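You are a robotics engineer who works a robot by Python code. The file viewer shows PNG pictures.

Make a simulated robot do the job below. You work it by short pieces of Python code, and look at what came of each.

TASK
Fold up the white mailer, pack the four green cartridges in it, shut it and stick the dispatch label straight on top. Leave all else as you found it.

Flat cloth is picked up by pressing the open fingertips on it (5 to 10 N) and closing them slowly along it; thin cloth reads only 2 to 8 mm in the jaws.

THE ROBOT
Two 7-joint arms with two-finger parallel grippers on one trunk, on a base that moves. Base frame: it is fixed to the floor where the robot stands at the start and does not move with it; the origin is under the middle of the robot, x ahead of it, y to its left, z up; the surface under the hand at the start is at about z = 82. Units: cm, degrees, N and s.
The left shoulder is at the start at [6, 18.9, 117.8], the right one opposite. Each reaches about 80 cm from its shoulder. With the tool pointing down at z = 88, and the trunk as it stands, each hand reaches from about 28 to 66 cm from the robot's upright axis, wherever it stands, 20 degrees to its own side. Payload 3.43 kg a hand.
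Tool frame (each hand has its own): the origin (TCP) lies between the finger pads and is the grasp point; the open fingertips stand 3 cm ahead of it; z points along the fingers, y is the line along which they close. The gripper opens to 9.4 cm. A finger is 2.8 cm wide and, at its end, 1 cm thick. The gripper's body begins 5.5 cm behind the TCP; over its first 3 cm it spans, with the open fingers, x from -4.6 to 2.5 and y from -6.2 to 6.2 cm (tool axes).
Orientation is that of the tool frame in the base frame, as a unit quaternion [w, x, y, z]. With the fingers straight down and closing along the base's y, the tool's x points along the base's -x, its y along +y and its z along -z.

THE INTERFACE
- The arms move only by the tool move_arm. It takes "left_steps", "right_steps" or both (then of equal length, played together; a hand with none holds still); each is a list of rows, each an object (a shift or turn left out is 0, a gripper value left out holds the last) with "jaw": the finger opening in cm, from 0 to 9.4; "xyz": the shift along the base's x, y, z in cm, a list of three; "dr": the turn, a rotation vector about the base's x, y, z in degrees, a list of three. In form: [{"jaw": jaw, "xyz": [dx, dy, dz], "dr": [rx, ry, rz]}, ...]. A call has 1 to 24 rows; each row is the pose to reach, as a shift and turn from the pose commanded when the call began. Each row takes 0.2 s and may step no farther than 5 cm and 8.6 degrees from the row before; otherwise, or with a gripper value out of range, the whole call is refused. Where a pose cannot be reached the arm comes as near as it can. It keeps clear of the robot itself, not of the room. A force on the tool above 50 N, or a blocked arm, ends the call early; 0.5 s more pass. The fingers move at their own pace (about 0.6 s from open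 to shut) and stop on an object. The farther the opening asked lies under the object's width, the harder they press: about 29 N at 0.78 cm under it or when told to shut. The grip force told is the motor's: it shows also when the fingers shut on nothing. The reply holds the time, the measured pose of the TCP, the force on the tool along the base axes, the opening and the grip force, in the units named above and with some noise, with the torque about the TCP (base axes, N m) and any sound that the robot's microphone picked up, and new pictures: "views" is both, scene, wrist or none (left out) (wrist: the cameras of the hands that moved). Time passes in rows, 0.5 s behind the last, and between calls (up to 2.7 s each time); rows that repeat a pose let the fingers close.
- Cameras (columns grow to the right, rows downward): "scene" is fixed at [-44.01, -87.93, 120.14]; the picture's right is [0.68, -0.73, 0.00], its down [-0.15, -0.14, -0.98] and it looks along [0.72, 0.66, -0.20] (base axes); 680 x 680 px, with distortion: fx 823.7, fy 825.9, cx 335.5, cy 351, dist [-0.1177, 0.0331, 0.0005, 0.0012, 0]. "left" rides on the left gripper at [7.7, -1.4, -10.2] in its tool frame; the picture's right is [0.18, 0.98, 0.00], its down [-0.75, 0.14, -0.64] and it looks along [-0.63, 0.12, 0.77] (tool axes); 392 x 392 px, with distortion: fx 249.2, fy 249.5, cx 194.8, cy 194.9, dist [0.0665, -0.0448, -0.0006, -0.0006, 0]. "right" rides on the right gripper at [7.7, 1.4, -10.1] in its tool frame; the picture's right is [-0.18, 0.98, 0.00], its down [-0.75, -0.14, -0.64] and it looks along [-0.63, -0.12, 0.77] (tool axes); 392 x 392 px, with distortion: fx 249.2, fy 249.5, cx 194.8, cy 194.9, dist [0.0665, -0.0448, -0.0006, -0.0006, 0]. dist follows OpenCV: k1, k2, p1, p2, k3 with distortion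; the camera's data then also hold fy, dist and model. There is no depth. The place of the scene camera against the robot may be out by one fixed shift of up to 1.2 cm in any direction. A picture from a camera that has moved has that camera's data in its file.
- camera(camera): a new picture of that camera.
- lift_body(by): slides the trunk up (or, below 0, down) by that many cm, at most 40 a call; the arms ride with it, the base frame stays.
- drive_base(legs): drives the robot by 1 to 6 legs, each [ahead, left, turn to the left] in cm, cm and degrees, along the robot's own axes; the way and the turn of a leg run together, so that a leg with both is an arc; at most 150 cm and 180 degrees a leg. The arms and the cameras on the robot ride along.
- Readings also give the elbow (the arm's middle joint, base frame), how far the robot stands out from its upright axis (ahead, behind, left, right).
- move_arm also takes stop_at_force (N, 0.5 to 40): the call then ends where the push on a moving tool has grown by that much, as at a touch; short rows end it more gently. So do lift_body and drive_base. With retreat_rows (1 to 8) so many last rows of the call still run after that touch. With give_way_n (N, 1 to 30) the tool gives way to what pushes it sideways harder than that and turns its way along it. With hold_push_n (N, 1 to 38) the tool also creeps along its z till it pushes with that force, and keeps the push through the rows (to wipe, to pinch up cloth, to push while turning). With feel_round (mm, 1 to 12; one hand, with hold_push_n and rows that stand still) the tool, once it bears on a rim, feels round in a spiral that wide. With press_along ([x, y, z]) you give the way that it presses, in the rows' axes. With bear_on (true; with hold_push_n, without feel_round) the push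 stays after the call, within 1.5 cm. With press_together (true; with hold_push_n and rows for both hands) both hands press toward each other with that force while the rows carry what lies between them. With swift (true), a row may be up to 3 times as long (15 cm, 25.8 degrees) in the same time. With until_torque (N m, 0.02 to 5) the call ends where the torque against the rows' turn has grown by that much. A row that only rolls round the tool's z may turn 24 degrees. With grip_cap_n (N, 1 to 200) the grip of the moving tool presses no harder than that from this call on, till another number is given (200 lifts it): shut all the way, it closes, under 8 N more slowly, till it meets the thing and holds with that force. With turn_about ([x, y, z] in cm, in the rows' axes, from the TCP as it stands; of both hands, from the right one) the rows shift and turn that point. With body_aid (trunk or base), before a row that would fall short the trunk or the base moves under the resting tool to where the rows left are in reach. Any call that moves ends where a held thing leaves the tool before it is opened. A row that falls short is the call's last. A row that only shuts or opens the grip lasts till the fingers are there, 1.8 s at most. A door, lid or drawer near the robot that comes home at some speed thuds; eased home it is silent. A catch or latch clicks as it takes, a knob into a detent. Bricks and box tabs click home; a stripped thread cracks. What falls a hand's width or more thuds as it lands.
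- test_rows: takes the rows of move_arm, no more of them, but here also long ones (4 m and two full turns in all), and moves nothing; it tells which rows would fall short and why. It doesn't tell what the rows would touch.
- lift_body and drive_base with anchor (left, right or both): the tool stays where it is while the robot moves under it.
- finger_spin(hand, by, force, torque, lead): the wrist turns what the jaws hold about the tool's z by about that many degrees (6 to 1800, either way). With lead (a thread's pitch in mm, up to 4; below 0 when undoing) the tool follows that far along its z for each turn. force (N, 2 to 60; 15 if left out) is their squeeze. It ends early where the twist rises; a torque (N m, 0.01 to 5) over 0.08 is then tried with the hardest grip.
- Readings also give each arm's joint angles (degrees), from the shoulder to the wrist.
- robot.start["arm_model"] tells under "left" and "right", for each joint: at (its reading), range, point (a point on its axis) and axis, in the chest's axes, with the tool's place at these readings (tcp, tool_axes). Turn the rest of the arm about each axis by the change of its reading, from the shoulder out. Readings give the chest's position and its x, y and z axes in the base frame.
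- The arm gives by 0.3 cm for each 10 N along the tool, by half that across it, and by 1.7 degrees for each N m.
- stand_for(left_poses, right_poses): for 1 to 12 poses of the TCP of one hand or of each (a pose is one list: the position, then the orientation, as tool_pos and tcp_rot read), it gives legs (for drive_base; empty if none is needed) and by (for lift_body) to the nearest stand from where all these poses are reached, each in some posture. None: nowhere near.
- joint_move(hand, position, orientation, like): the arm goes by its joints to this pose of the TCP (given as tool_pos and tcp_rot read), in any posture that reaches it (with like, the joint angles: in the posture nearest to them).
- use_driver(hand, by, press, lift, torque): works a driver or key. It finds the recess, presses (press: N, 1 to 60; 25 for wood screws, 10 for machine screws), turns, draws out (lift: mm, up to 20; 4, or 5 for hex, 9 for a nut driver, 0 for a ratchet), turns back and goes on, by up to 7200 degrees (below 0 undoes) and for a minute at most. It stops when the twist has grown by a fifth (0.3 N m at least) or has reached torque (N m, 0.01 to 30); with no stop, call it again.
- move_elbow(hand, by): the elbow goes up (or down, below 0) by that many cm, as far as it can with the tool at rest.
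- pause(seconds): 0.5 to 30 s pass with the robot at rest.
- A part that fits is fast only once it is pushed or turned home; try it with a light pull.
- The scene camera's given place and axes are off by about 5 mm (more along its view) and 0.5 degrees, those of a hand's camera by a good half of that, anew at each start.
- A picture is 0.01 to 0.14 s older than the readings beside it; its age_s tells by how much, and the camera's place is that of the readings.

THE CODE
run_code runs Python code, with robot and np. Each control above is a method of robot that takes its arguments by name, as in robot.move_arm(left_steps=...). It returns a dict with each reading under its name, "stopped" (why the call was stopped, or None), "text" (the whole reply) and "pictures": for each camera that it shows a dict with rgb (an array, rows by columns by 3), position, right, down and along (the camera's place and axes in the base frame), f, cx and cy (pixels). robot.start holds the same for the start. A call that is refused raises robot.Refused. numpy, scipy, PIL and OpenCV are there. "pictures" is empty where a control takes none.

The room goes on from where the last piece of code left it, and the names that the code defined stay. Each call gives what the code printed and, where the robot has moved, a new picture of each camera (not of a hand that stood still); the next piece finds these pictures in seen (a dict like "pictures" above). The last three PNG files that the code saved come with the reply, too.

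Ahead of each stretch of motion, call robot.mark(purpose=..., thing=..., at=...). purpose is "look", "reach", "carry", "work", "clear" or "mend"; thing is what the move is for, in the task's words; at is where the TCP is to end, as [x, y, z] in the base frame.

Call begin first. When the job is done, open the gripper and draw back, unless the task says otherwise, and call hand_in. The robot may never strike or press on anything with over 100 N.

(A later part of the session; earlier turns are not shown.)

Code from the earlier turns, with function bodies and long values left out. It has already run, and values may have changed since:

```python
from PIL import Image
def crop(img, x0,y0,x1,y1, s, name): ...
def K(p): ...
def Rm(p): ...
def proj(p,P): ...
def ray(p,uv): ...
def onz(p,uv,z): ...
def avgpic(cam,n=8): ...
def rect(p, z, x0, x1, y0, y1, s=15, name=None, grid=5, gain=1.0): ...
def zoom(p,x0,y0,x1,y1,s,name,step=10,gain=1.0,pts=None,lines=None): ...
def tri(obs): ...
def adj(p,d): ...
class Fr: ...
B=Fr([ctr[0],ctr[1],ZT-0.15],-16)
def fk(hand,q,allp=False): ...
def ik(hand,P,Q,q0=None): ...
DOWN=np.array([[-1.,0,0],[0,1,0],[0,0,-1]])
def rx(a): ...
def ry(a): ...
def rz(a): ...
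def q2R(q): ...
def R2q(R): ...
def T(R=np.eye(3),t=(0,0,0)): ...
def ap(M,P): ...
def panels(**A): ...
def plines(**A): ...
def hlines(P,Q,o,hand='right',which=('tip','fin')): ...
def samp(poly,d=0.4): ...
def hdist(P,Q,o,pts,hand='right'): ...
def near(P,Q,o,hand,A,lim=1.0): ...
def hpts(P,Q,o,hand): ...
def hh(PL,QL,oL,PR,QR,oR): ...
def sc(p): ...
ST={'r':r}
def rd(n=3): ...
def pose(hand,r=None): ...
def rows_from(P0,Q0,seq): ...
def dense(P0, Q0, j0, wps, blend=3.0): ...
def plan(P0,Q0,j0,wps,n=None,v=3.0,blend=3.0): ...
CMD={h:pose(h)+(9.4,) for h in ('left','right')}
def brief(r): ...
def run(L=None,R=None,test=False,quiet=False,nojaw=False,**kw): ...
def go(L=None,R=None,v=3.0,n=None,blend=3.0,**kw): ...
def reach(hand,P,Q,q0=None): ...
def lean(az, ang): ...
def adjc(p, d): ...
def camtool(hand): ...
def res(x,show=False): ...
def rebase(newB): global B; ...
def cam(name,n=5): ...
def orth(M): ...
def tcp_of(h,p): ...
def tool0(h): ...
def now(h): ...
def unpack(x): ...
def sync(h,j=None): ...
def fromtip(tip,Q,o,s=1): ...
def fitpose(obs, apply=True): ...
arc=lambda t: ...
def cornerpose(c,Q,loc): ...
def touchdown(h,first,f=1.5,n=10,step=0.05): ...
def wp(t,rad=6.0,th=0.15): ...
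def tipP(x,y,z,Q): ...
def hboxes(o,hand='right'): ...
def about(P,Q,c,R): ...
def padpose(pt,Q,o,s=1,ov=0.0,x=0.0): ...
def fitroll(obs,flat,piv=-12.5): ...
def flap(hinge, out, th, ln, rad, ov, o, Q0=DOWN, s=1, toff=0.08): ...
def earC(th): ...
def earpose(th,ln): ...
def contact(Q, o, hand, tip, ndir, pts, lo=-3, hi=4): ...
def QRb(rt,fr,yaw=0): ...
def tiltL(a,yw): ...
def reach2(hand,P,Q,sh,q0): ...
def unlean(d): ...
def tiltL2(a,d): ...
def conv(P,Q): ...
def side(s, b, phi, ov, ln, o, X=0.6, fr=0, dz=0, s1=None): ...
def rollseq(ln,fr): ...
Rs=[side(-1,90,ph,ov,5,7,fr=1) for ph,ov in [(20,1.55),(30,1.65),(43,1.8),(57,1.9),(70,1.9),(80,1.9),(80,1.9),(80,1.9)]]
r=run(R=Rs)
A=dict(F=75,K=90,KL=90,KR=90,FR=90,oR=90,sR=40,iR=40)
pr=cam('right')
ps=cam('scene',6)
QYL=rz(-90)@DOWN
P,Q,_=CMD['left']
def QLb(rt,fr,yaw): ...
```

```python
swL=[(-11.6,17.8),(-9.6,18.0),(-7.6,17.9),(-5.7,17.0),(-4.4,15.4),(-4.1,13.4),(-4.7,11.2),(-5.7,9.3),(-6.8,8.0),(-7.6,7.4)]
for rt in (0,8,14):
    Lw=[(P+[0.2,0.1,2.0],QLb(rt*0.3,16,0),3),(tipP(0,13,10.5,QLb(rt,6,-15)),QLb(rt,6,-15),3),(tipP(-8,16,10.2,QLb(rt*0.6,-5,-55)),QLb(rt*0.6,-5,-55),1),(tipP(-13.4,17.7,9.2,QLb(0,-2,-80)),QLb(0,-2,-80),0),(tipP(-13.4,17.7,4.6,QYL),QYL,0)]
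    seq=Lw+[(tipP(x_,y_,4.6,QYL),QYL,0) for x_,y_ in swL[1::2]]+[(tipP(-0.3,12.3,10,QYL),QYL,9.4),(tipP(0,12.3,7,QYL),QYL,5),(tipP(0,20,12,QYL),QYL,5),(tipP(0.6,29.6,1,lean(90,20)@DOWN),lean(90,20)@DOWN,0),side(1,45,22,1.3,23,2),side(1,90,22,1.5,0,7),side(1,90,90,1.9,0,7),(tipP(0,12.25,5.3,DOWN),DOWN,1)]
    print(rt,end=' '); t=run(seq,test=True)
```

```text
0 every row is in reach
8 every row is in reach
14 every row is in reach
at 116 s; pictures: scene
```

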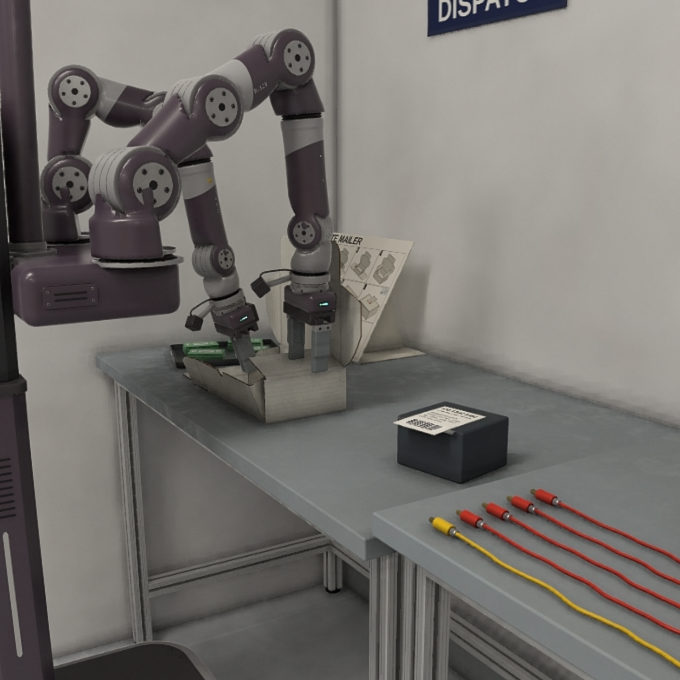

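```python
rt=10
Lw=[(P+[0.2,0.1,2.4],QLb(rt*0.2,16,0),3),(tipP(0,13,10.8,QLb(rt,6,-15)),QLb(rt,6,-15),3),(tipP(-8,16,10.2,QLb(rt*0.6,-4,-55)),QLb(rt*0.6,-4,-55),1),(tipP(-13.4,17.7,9.2,QLb(0,-1,-80)),QLb(0,-1,-80),0),(tipP(-13.4,17.7,4.9,QYL),QYL,0)]
Ls=[(P+[0.05,0,0.45],Q,1.2),(P+[0.1,0,0.9],Q,3)]
robot.mark(purpose='clear',thing='white mailer back left ear',at=B.w(Ls[-1][0]).tolist())
Ls+=plan(P+[0.1,0,0.9],Q,3,Lw,n=18,blend=1.5)
robot.mark(purpose='reach',thing='white mailer front left ear',at=B.w(Ls[-1][0]).tolist())
r=run(Ls); print(r['left_joint angles'])
A=dict(F=70,K=78,KL=87,KR=90,FR=98,FL=-5,oR=90,sR=38,iR=38)
pl=cam('left'); zoom(pl,0,0,392,250,3,'c.png',gain=1.3,lines=plines(**A));
ps=cam('scene',6); zoom(ps,160,220,400,440,4.5,'b.png',gain=1.3,lines=plines(**A));
```

```text
t=120.7 stopped=None
 left P=[-13.22  17.8    7.54] z=[-0.01  0.02 -1.  ] y=[ 1.   -0.   -0.01] F=[ 0.38  0.52 -0.3 ] T=[0.02 0.01 0.02] open=0.00 grip=22.6
 right P=[  0.69 -11.54  11.69] z=[ 0.02  0.09 -1.  ] y=[-0.    1.    0.09] F=[0.29 1.22 4.4 ] T=[0.27 0.06 0.04] open=7.09 grip=1.0
 left joints allow a turn about the tool's z of: [250.0, -360.0] | stops so far: 1, the hardest at 72 N
[-5.8, -6.9, 86.4, 101.6, -128.8, 1.2, 45.4]
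at 121 s; pictures: scene, left, c.png, b.png
```

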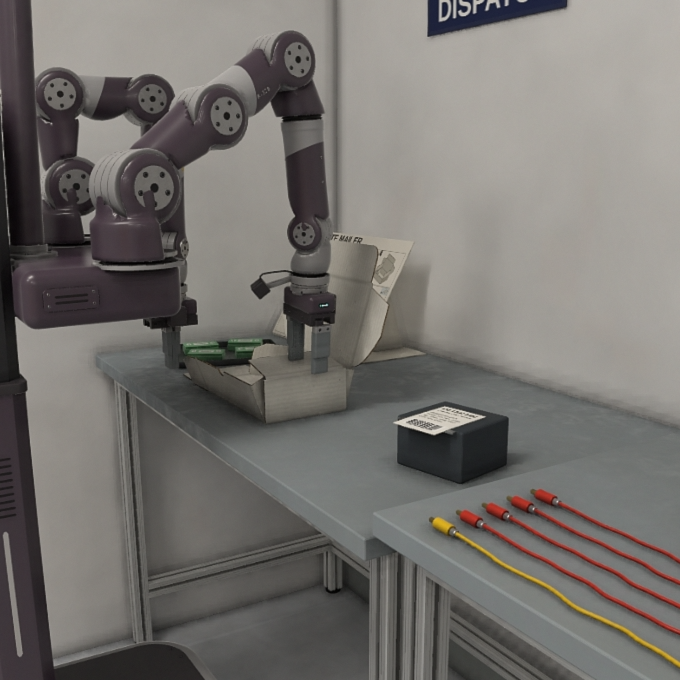

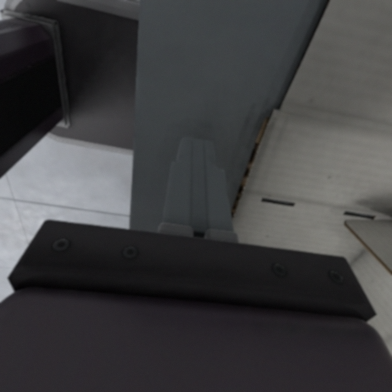

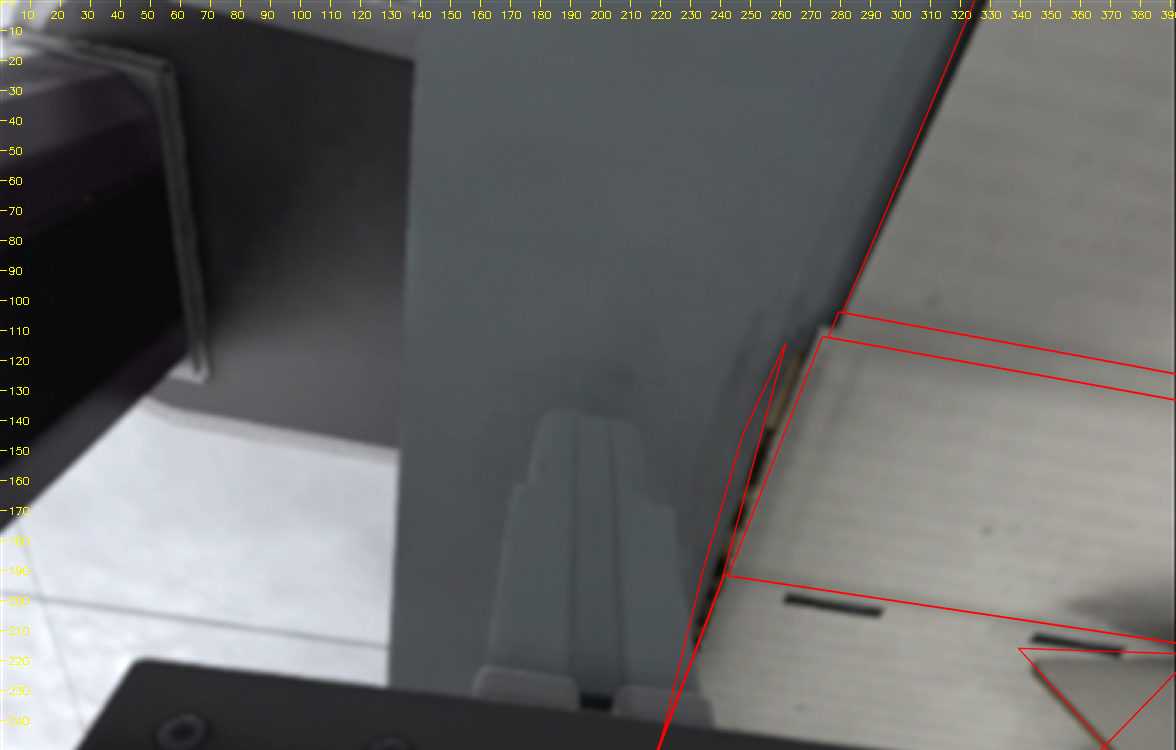

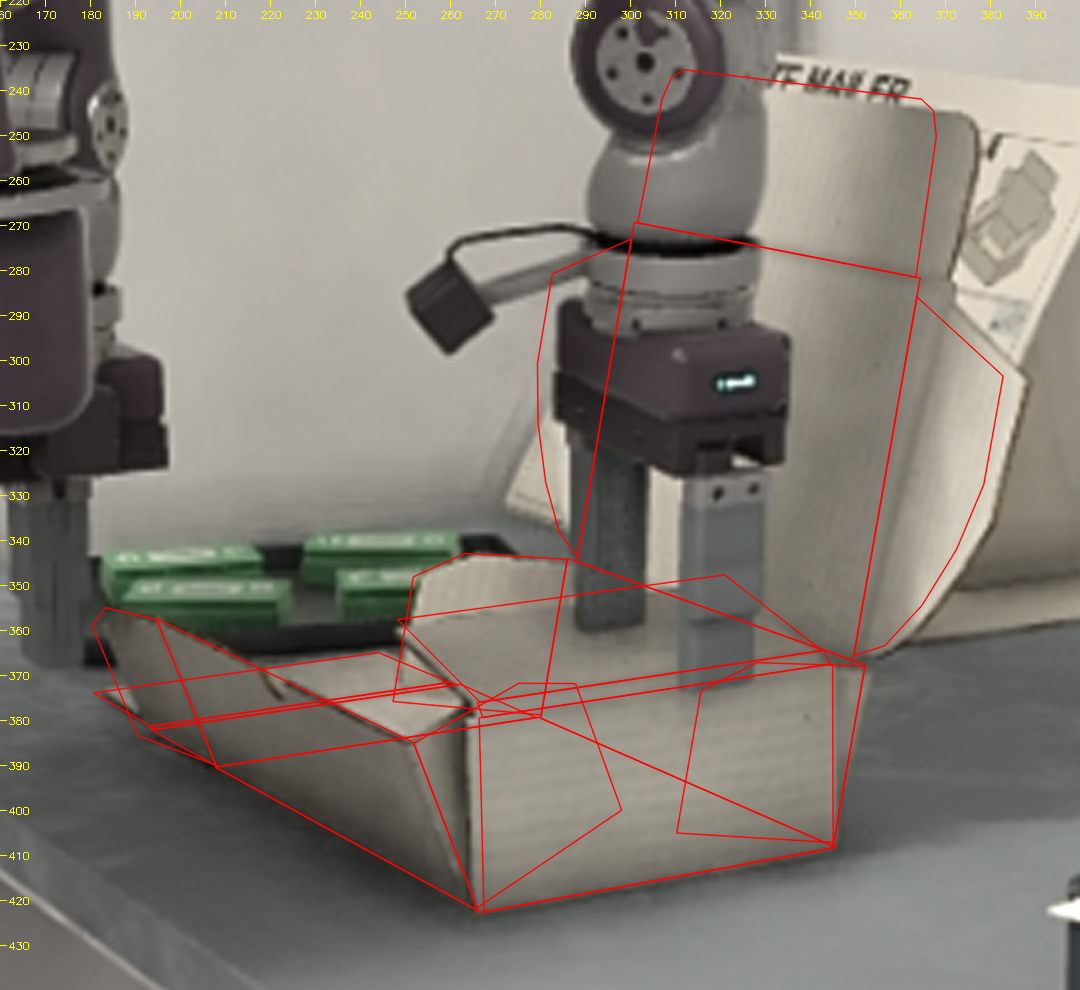

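```python
sync('right',7); P,Q,_=CMD['right']; PR80=(P.copy(),Q.copy())
robot.mark(purpose='work',thing='white mailer right side wall',at=B.w(P+[0,0,-1.2]).tolist())
r=run(R=[(P+[0,0.03*d,-d],Q,None) for d in (0.25,0.5,0.75,1.0,1.2,1.4,1.6,1.8)],stop_at_force=13)
ps=cam('scene',6); zoom(ps,200,320,380,440,7,'a.png',gain=1.3)
pr=cam('right'); zoom(pr,0,0,392,250,3,'c.png',gain=1.3);
```

```text
t=122.3 stopped=stopped in row 5 (right hand): the force on the tool changed by as much as was asked; the commanded pose now lies on the row's line, as far along as the tool got
 left P=[-13.22  17.79   7.5 ] z=[-0.01  0.02 -1.  ] y=[ 1.    0.   -0.01] F=[-0.39 -0.1   0.  ] T=[-0.03  0.02 -0.04] open=0.00 grip=22.5
 right P=[  0.79 -11.39  11.48] z=[ 0.02  0.1  -0.99] y=[-0.    0.99  0.1 ] F=[1.55 1.15 5.7 ] T=[ 0.32  0.05 -0.09] open=7.09 grip=0.4
 right joints allow a turn about the tool's z of: [50.0, -340.0] | stops so far: 1, the hardest at 72 N | stopped in row 5 (right hand): the force on the tool changed by as much as was asked; the commanded pose now lies on the row's line, as far along as the tool got
at 122 s; pictures: scene, right, a.png, c.png
```

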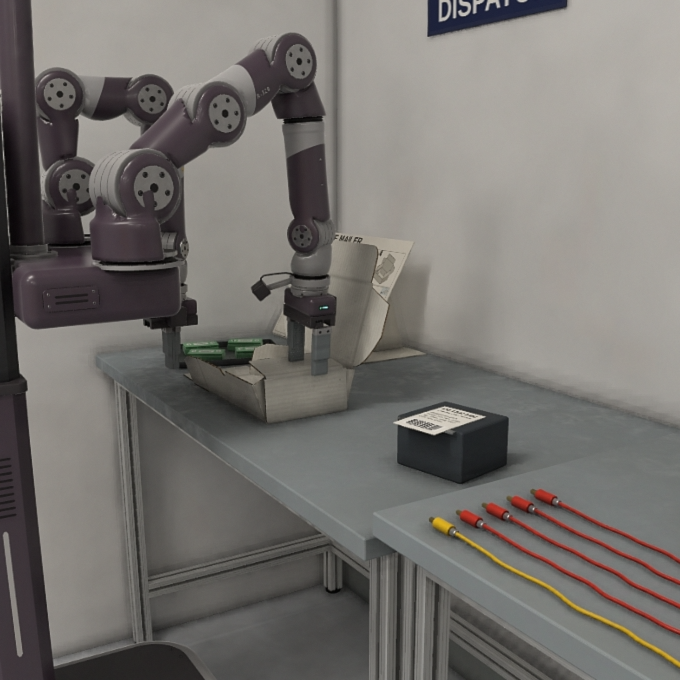

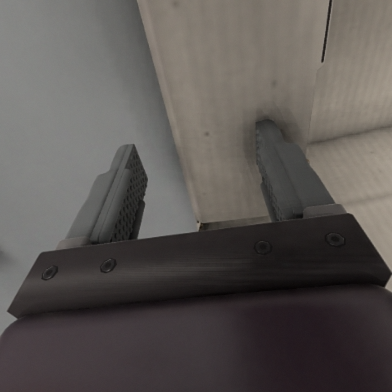

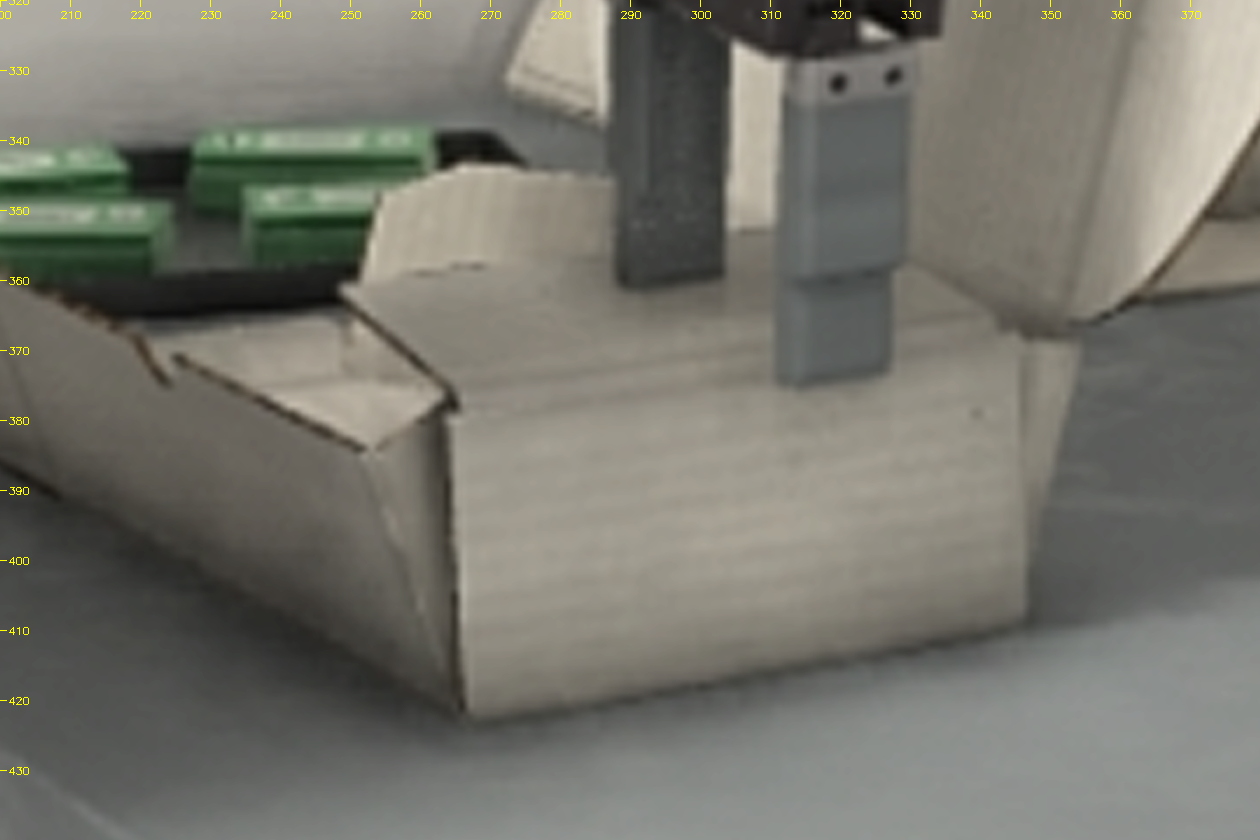

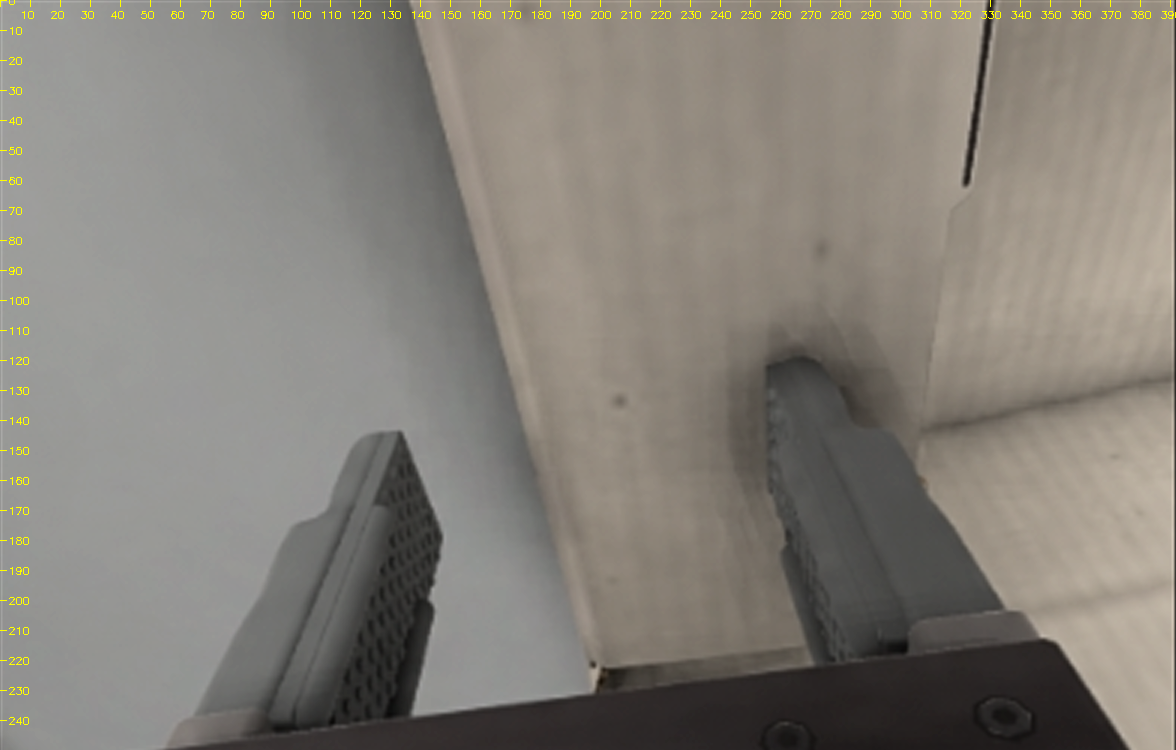

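```python
import inspect
cs=cam('scene'); cl=cam('left'); cr=cam('right')
Image.fromarray(cs['rgb'].astype(np.uint8)).save('s.png')
zoom(cl,0,0,392,392,2,'l.png',step=0); zoom(cr,0,0,392,392,2,'r.png',step=0)
```

```text
at 122 s; pictures: s.png, l.png, r.png
```

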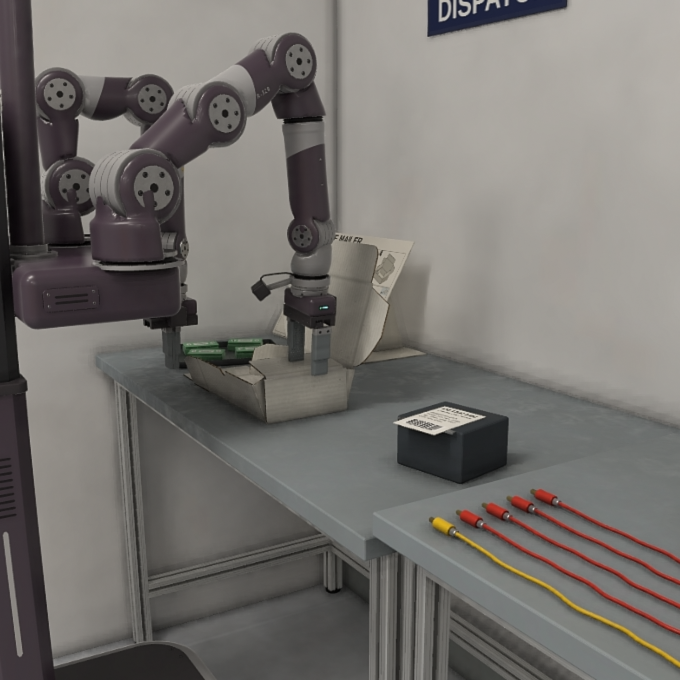

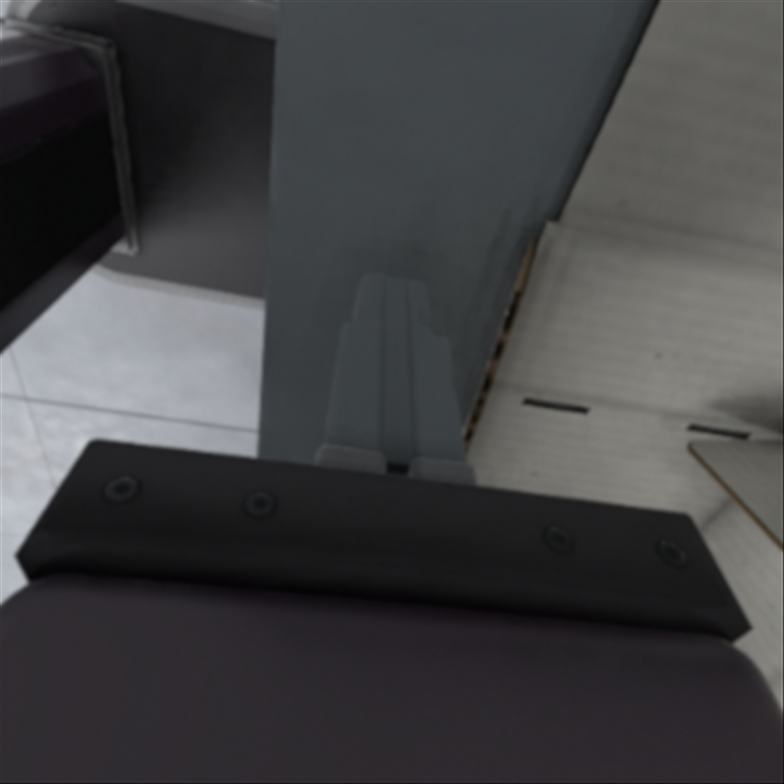

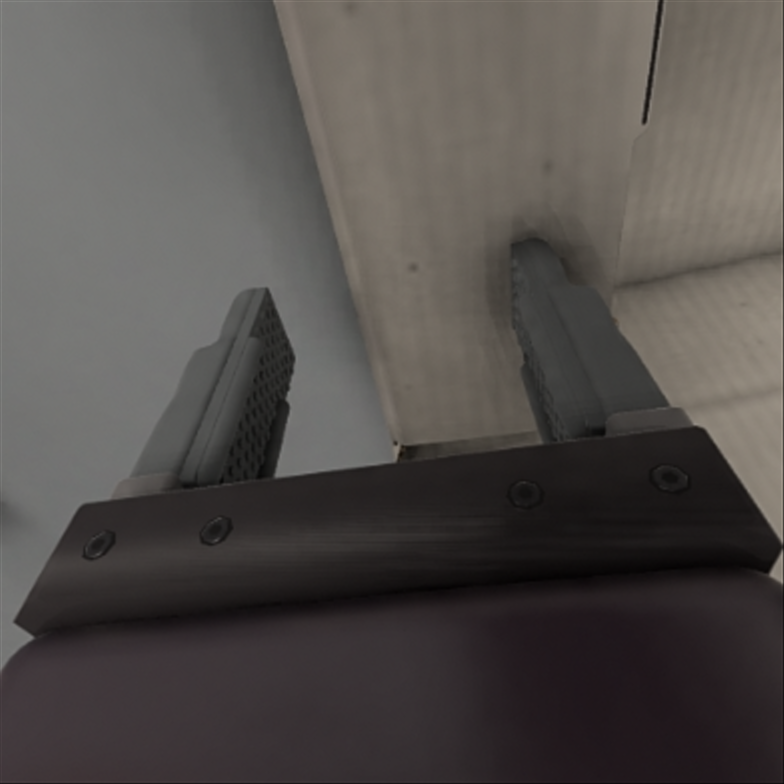

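```python
A0=dict(F=72,K=75,KL=87,KR=90,FR=95,FL=-3,oR=90,sR=41,iR=41)
cs=cam('scene',10)
zoom(cs,150,230,400,440,4,'s.png',gain=1.3)
zoom(cs,150,230,400,440,4,'s2.png',gain=1.3,lines=plines(**A0))
zoom(cl,0,0,392,392,2,'l.png',step=0,gain=1.4,lines=plines(**A0))
print(now('left'),now('right'))
print(ST['r']['text'])
print(swL)
```

```text
(array([-13.37,  17.76,   7.52]), array([[ 0.  ,  1.  , -0.  ],
       [ 1.  , -0.  ,  0.02],
       [ 0.02, -0.  , -1.  ]])) (array([  0.76, -11.28,  11.48]), array([[-1.  , -0.  ,  0.02],
       [ 0.  ,  0.99,  0.11],
       [-0.02,  0.11, -0.99]]))
time_s: 122.3
left_tool_pos: [48.15, 41.5, 85.53]
left_tcp_rot: [-0.007, 0.794, 0.608, 0.005]
left_wrist_force: [-0.4, 0.0, 0.0]
left_ft_torque: [-0.02, 0.03, -0.04]
left_opening: 0.0
left_grip_force: 22.5
left_joint angles: [-5.9, -7.1, 86.6, 101.5, -128.7, 1.3, 45.5]
left_elbow: [45.02, 42.02, 133.17]
right_tool_pos: [54.04, 9.67, 89.51]
right_tcp_rot: [0.015, 0.131, 0.99, 0.051]
right_wrist_force: [1.8, 0.7, 5.7]
right_ft_torque: [0.32, -0.03, -0.09]
right_opening: 7.09
right_grip_force: 0.4
right_joint angles: [-9.6, 49.6, -2.8, 128.5, -114.5, -6.6, 123.4]
right_elbow: [47.49, 8.71, 136.61]
right joints allow a turn about the tool's z of: [50.0, -340.0]
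trunk travel left (down, up): [-75.2, 23.8]
robot x, y, heading: [20.92, 31.21, -16.1]
stands out: [42.5, 24.5, 27.7, 26.4]
chest position: [21.12, 31.12, 117.85]
chest axes: [[0.9606, -0.2779, -0.0009], [0.2779, 0.9606, -0.0007], [0.001, 0.0004, 1.0]]
stops so far: 1, the hardest at 72 N
stopped in row 5 (right hand): the force on the tool changed by as much as was asked; the commanded pose now lies on the row's line, as far along as the tool got
[(-11.6, 17.8), (-9.6, 18.0), (-7.6, 17.9), (-5.7, 17.0), (-4.4, 15.4), (-4.1, 13.4), (-4.7, 11.2), (-5.7, 9.3), (-6.8, 8.0), (-7.6, 7.4)]
at 122 s; pictures: s.png, s2.png, l.png
```

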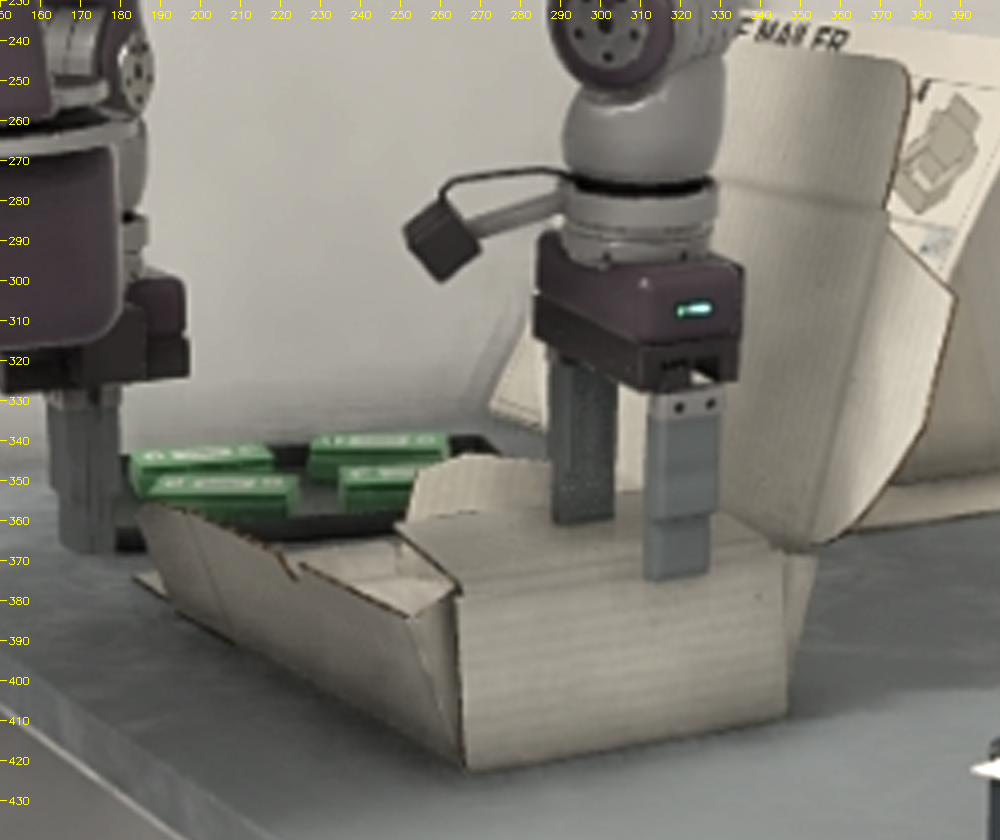

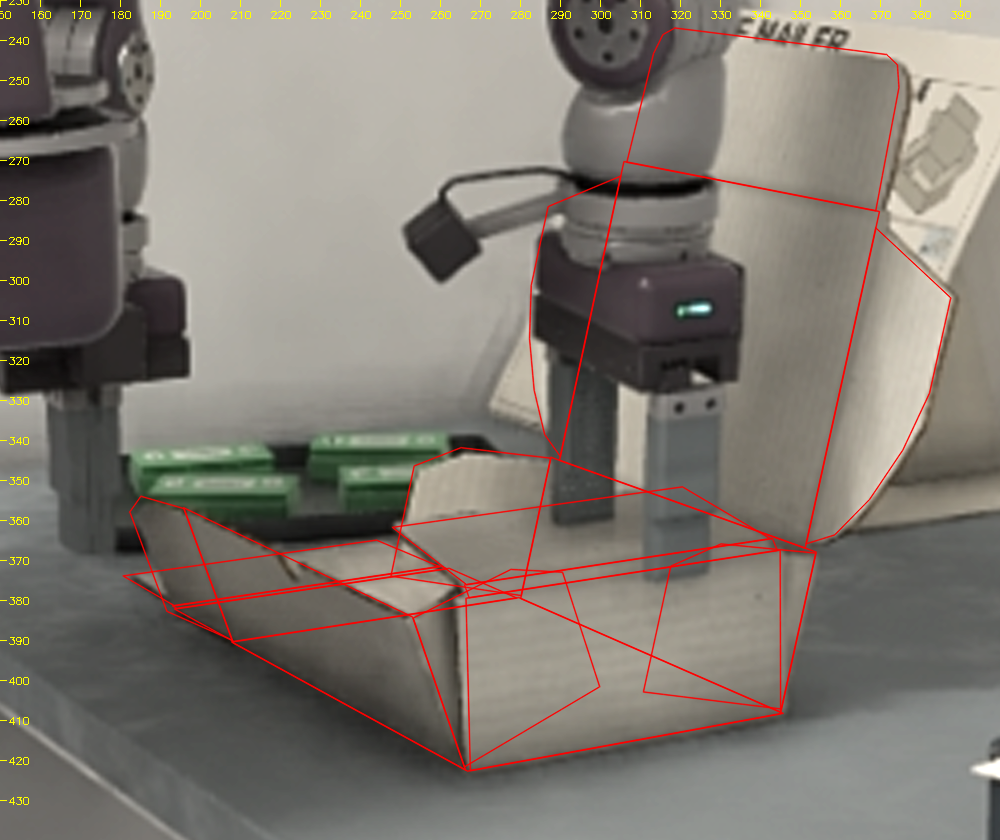

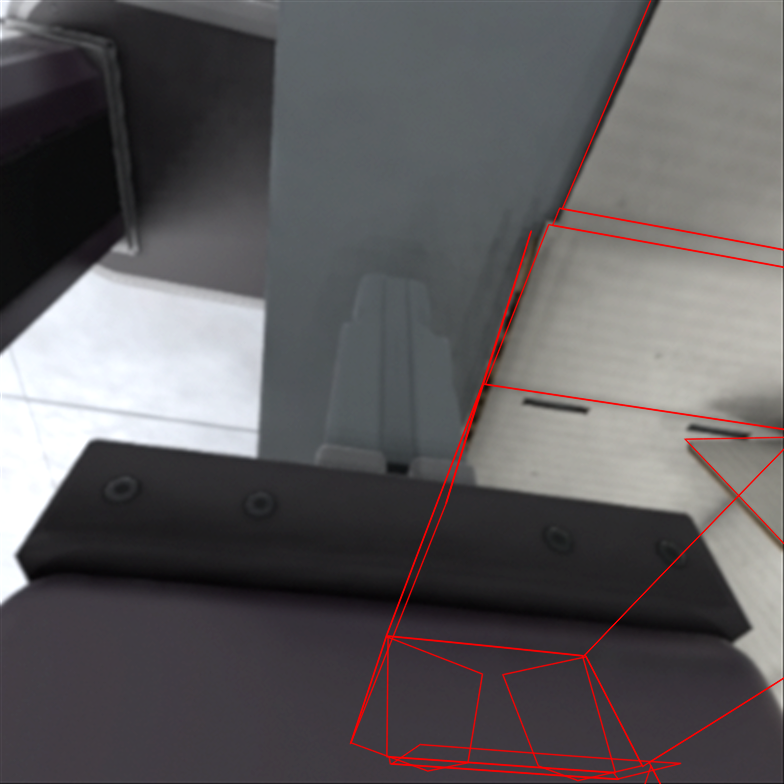

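```python
P,Q,j=CMD['right']
robot.mark(purpose='work',thing='white mailer (hold it down by its right wall)',at=list(B.w(P+[0,0,-0.5])))
r=run(R=[(P+[0,0,-0.25],Q,None),(P+[0,0,-0.5],Q,None)])
```

```text
t=123.0 stopped=None
 left P=[-13.27  17.8    7.5 ] z=[-0.01  0.02 -1.  ] y=[ 1.    0.   -0.01] F=[ 0.39 -0.31 -0.8 ] T=[-0.02 -0.01  0.02] open=0.00 grip=22.8
 right P=[  0.77 -11.39  11.16] z=[ 0.01  0.11 -0.99] y=[0.   0.99 0.11] F=[ 1.09  2.47 14.7 ] T=[ 0.66  0.12 -0.07] open=7.12 grip=2.1
 right joints allow a turn about the tool's z of: [50.0, -340.0] | stops so far: 1, the hardest at 72 N
at 123 s; pictures: scene
```

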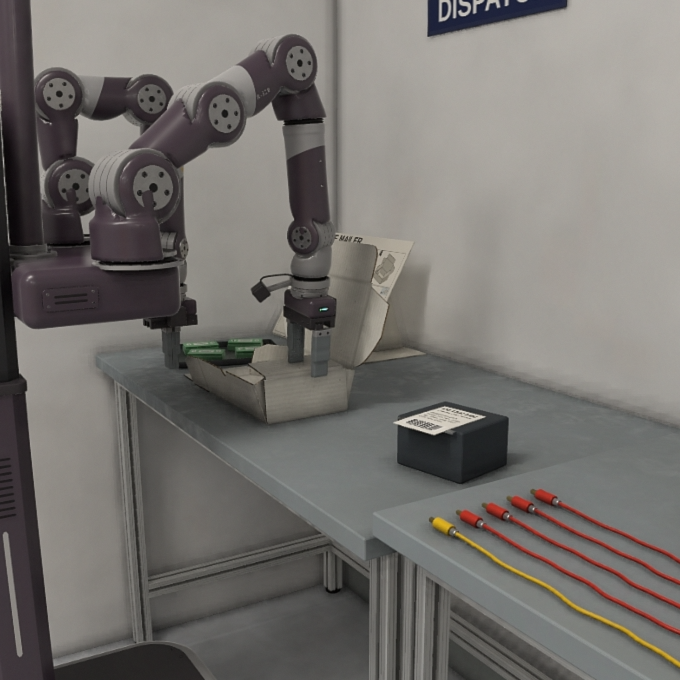

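```python
sync('left')
wps=[(tipP(x,y,4.6,QYL),QYL,None) for x,y in swL]
robot.mark(purpose='work',thing='front-left ear of the white mailer (fold in)',at=list(B.w(wps[-1][0])))
r=go(L=wps,n=14,blend=1.0)
cl=cam('left'); cs=cam('scene')
A0=dict(F=72,K=75,KL=87,KR=90,FR=95,FL=165,oR=90,sR=41,iR=41)
zoom(cl,0,0,392,392,2,'l.png',step=0,gain=1.4,lines=plines(**A0))
zoom(cs,150,230,400,440,4,'s2.png',gain=1.3,lines=plines(**A0))
```

```text
t=126.2 stopped=None
 left P=[-7.55  7.1   7.87] z=[ 0.  0. -1.] y=[ 1. -0.  0.] F=[1.95 3.12 1.4 ] T=[ 0.08 -0.07 -0.01] open=0.00 grip=22.2
 right P=[  0.63 -11.51  10.98] z=[ 0.01  0.1  -0.99] y=[-0.    0.99  0.1 ] F=[-0.67 -0.6   9.7 ] T=[ 0.35  0.11 -0.02] open=7.07 grip=0.5
 left joints allow a turn about the tool's z of: [270.0, -360.0] | stops so far: 1, the hardest at 72 N
at 126 s; pictures: scene, left, l.png, s2.png
```

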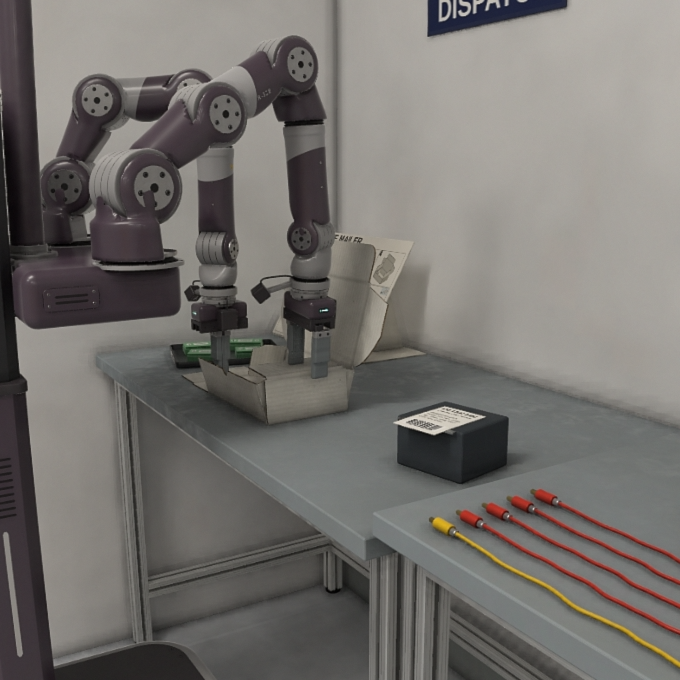

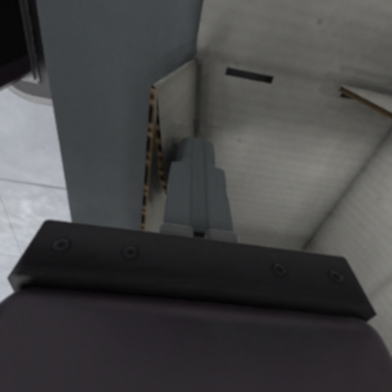

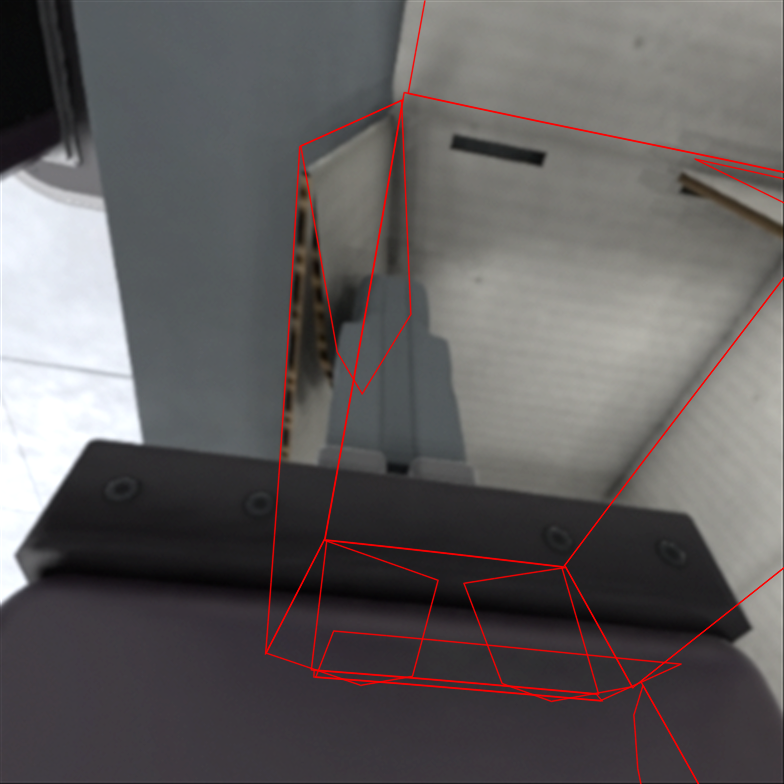

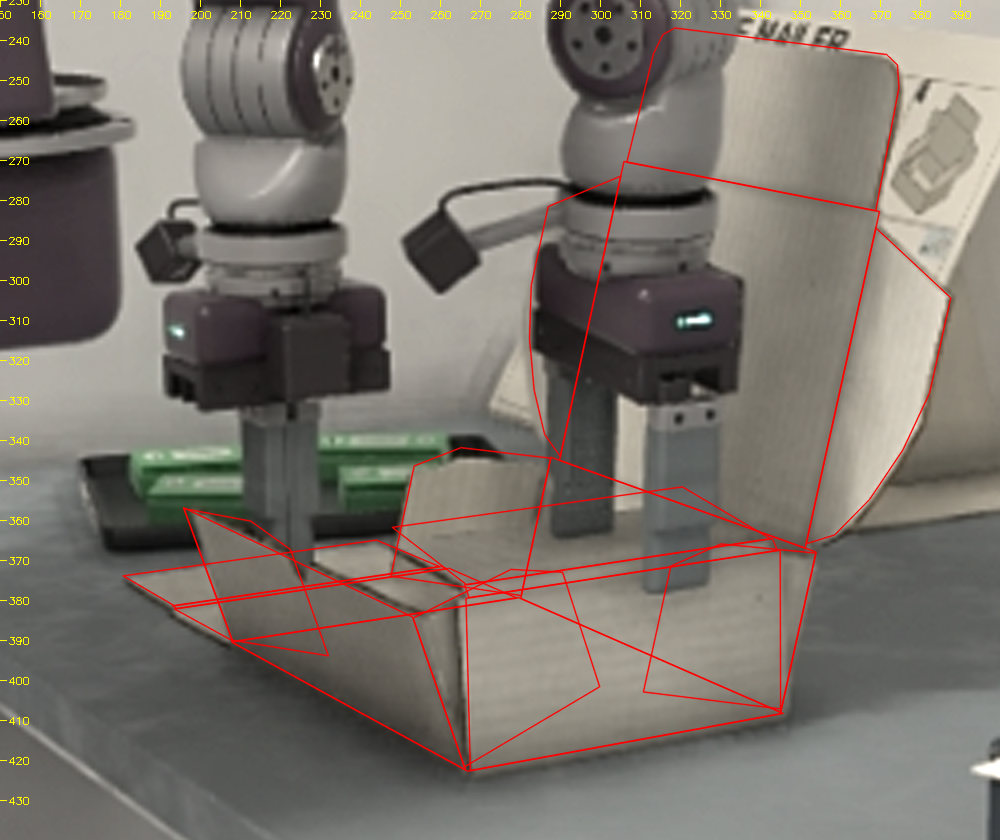

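```python
wps=[(tipP(-6.2,8.3,5.8,QYL),QYL,0),(tipP(-4.2,10.2,9.2,QYL),QYL,0.),(tipP(-2,11.6,10.2,QYL),QYL,6.),(tipP(-0.3,12.1,9.7,QYL),QYL,9.4)]
robot.mark(purpose='reach',thing='left ears of the white mailer',at=list(B.w(wps[-1][0])))
r=go(L=wps,n=8,blend=1.5)
cl=cam('left'); cs=cam('scene'); cr=cam('right')
A0=dict(F=72,K=75,KL=87,KR=90,FR=95,FL=88,oR=90,sR=43,iR=43)
zoom(cl,0,0,392,392,2.5,'l.png',step=20,gain=1.4,lines=plines(**A0))
zoom(cr,0,0,392,392,2.5,'r.png',step=20,gain=1.4,lines=plines(**A0))
zoom(cs,150,230,400,440,4,'s2.png',gain=1.3,lines=plines(**A0))
```

```text
t=130.4 stopped=None
 left P=[-0.12 11.86 12.82] z=[ 0.01 -0.02 -1.  ] y=[ 1.   -0.    0.01] F=[1.02 0.07 1.  ] T=[-0.03  0.02 -0.01] open=9.34 grip=0.0
 right P=[  0.75 -11.54  10.93] z=[ 0.01  0.1  -1.  ] y=[-0.   1.   0.1] F=[-0.17 -0.15  7.2 ] T=[0.28 0.08 0.03] open=7.07 grip=0.8
 left joints allow a turn about the tool's z of: [90.0, -250.0] | stops so far: 1, the hardest at 72 N
at 130 s; pictures: scene, left, l.png, r.png, s2.png
```

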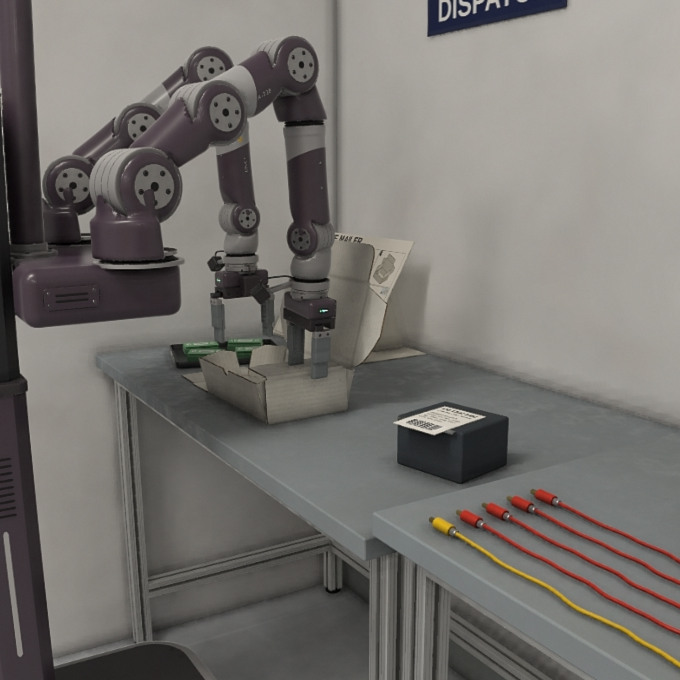

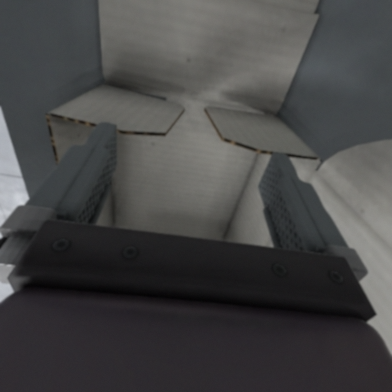

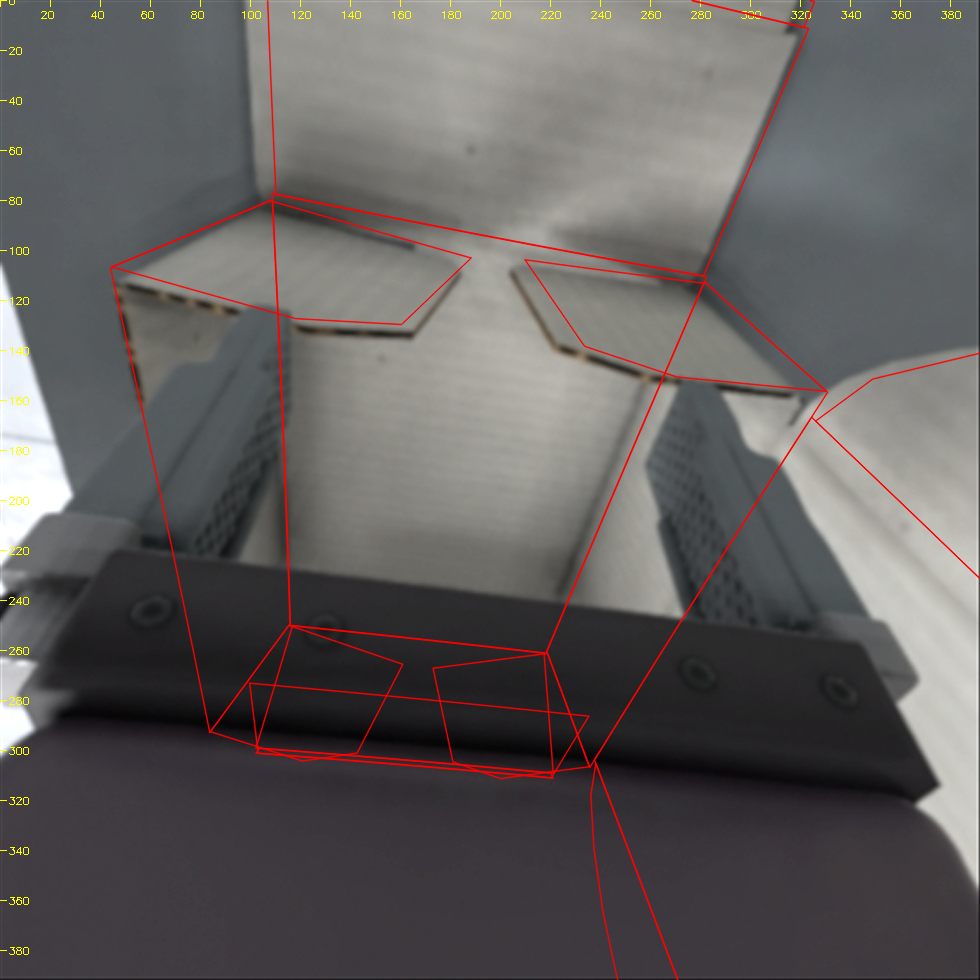

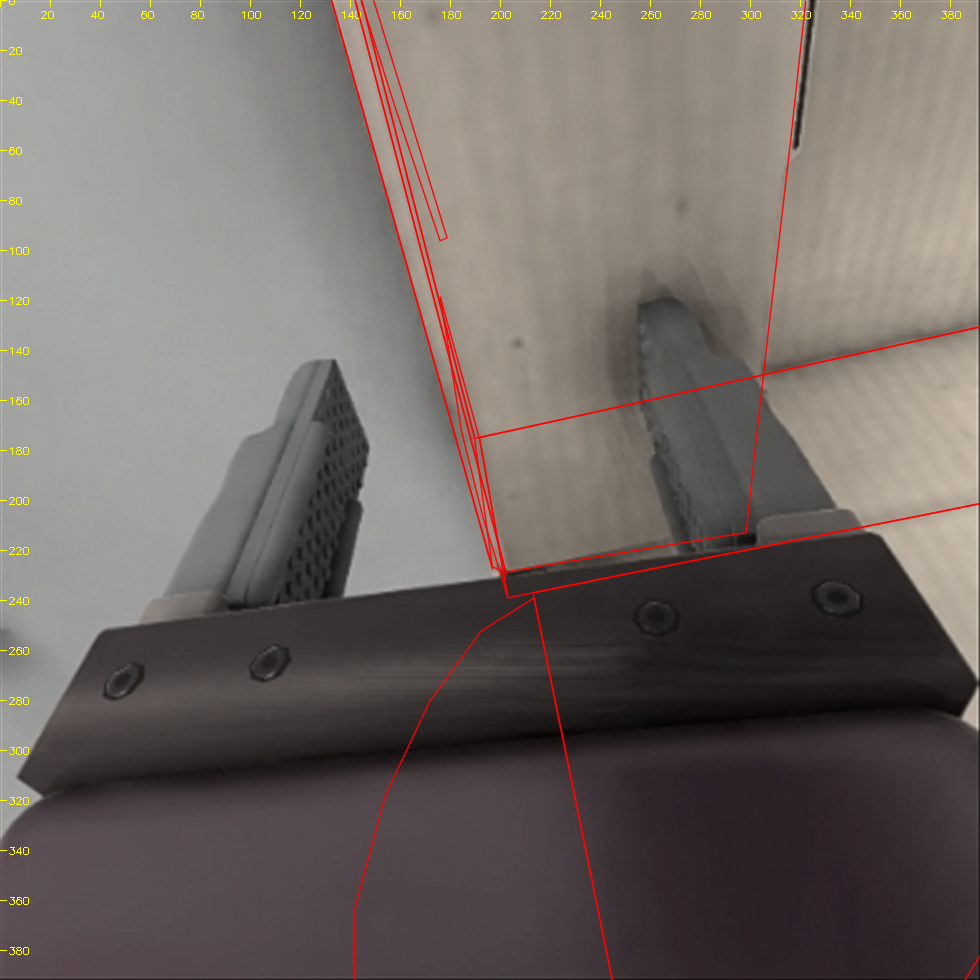

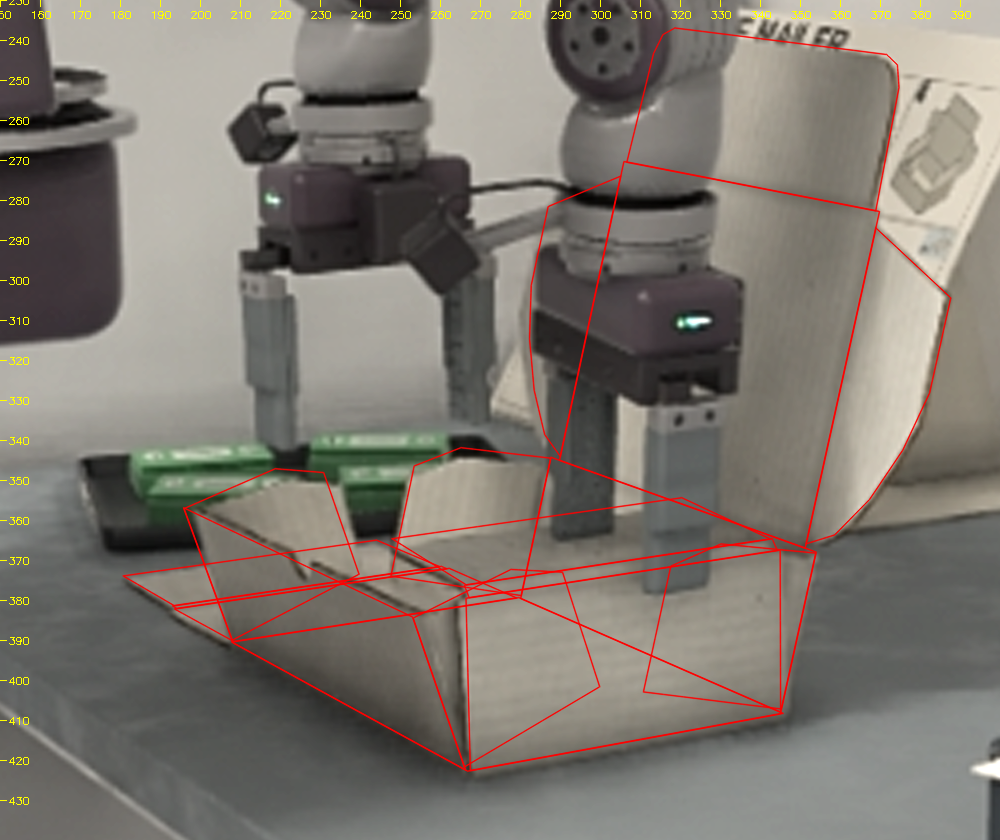

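```python
cl=cam('left',10)
zoom(cl,30,0,200,170,6,'l.png',step=10,gain=1.6)
zoom(cl,180,0,350,180,6,'l2.png',step=10,gain=1.6)
```

```text
at 130 s; pictures: l.png, l2.png
```

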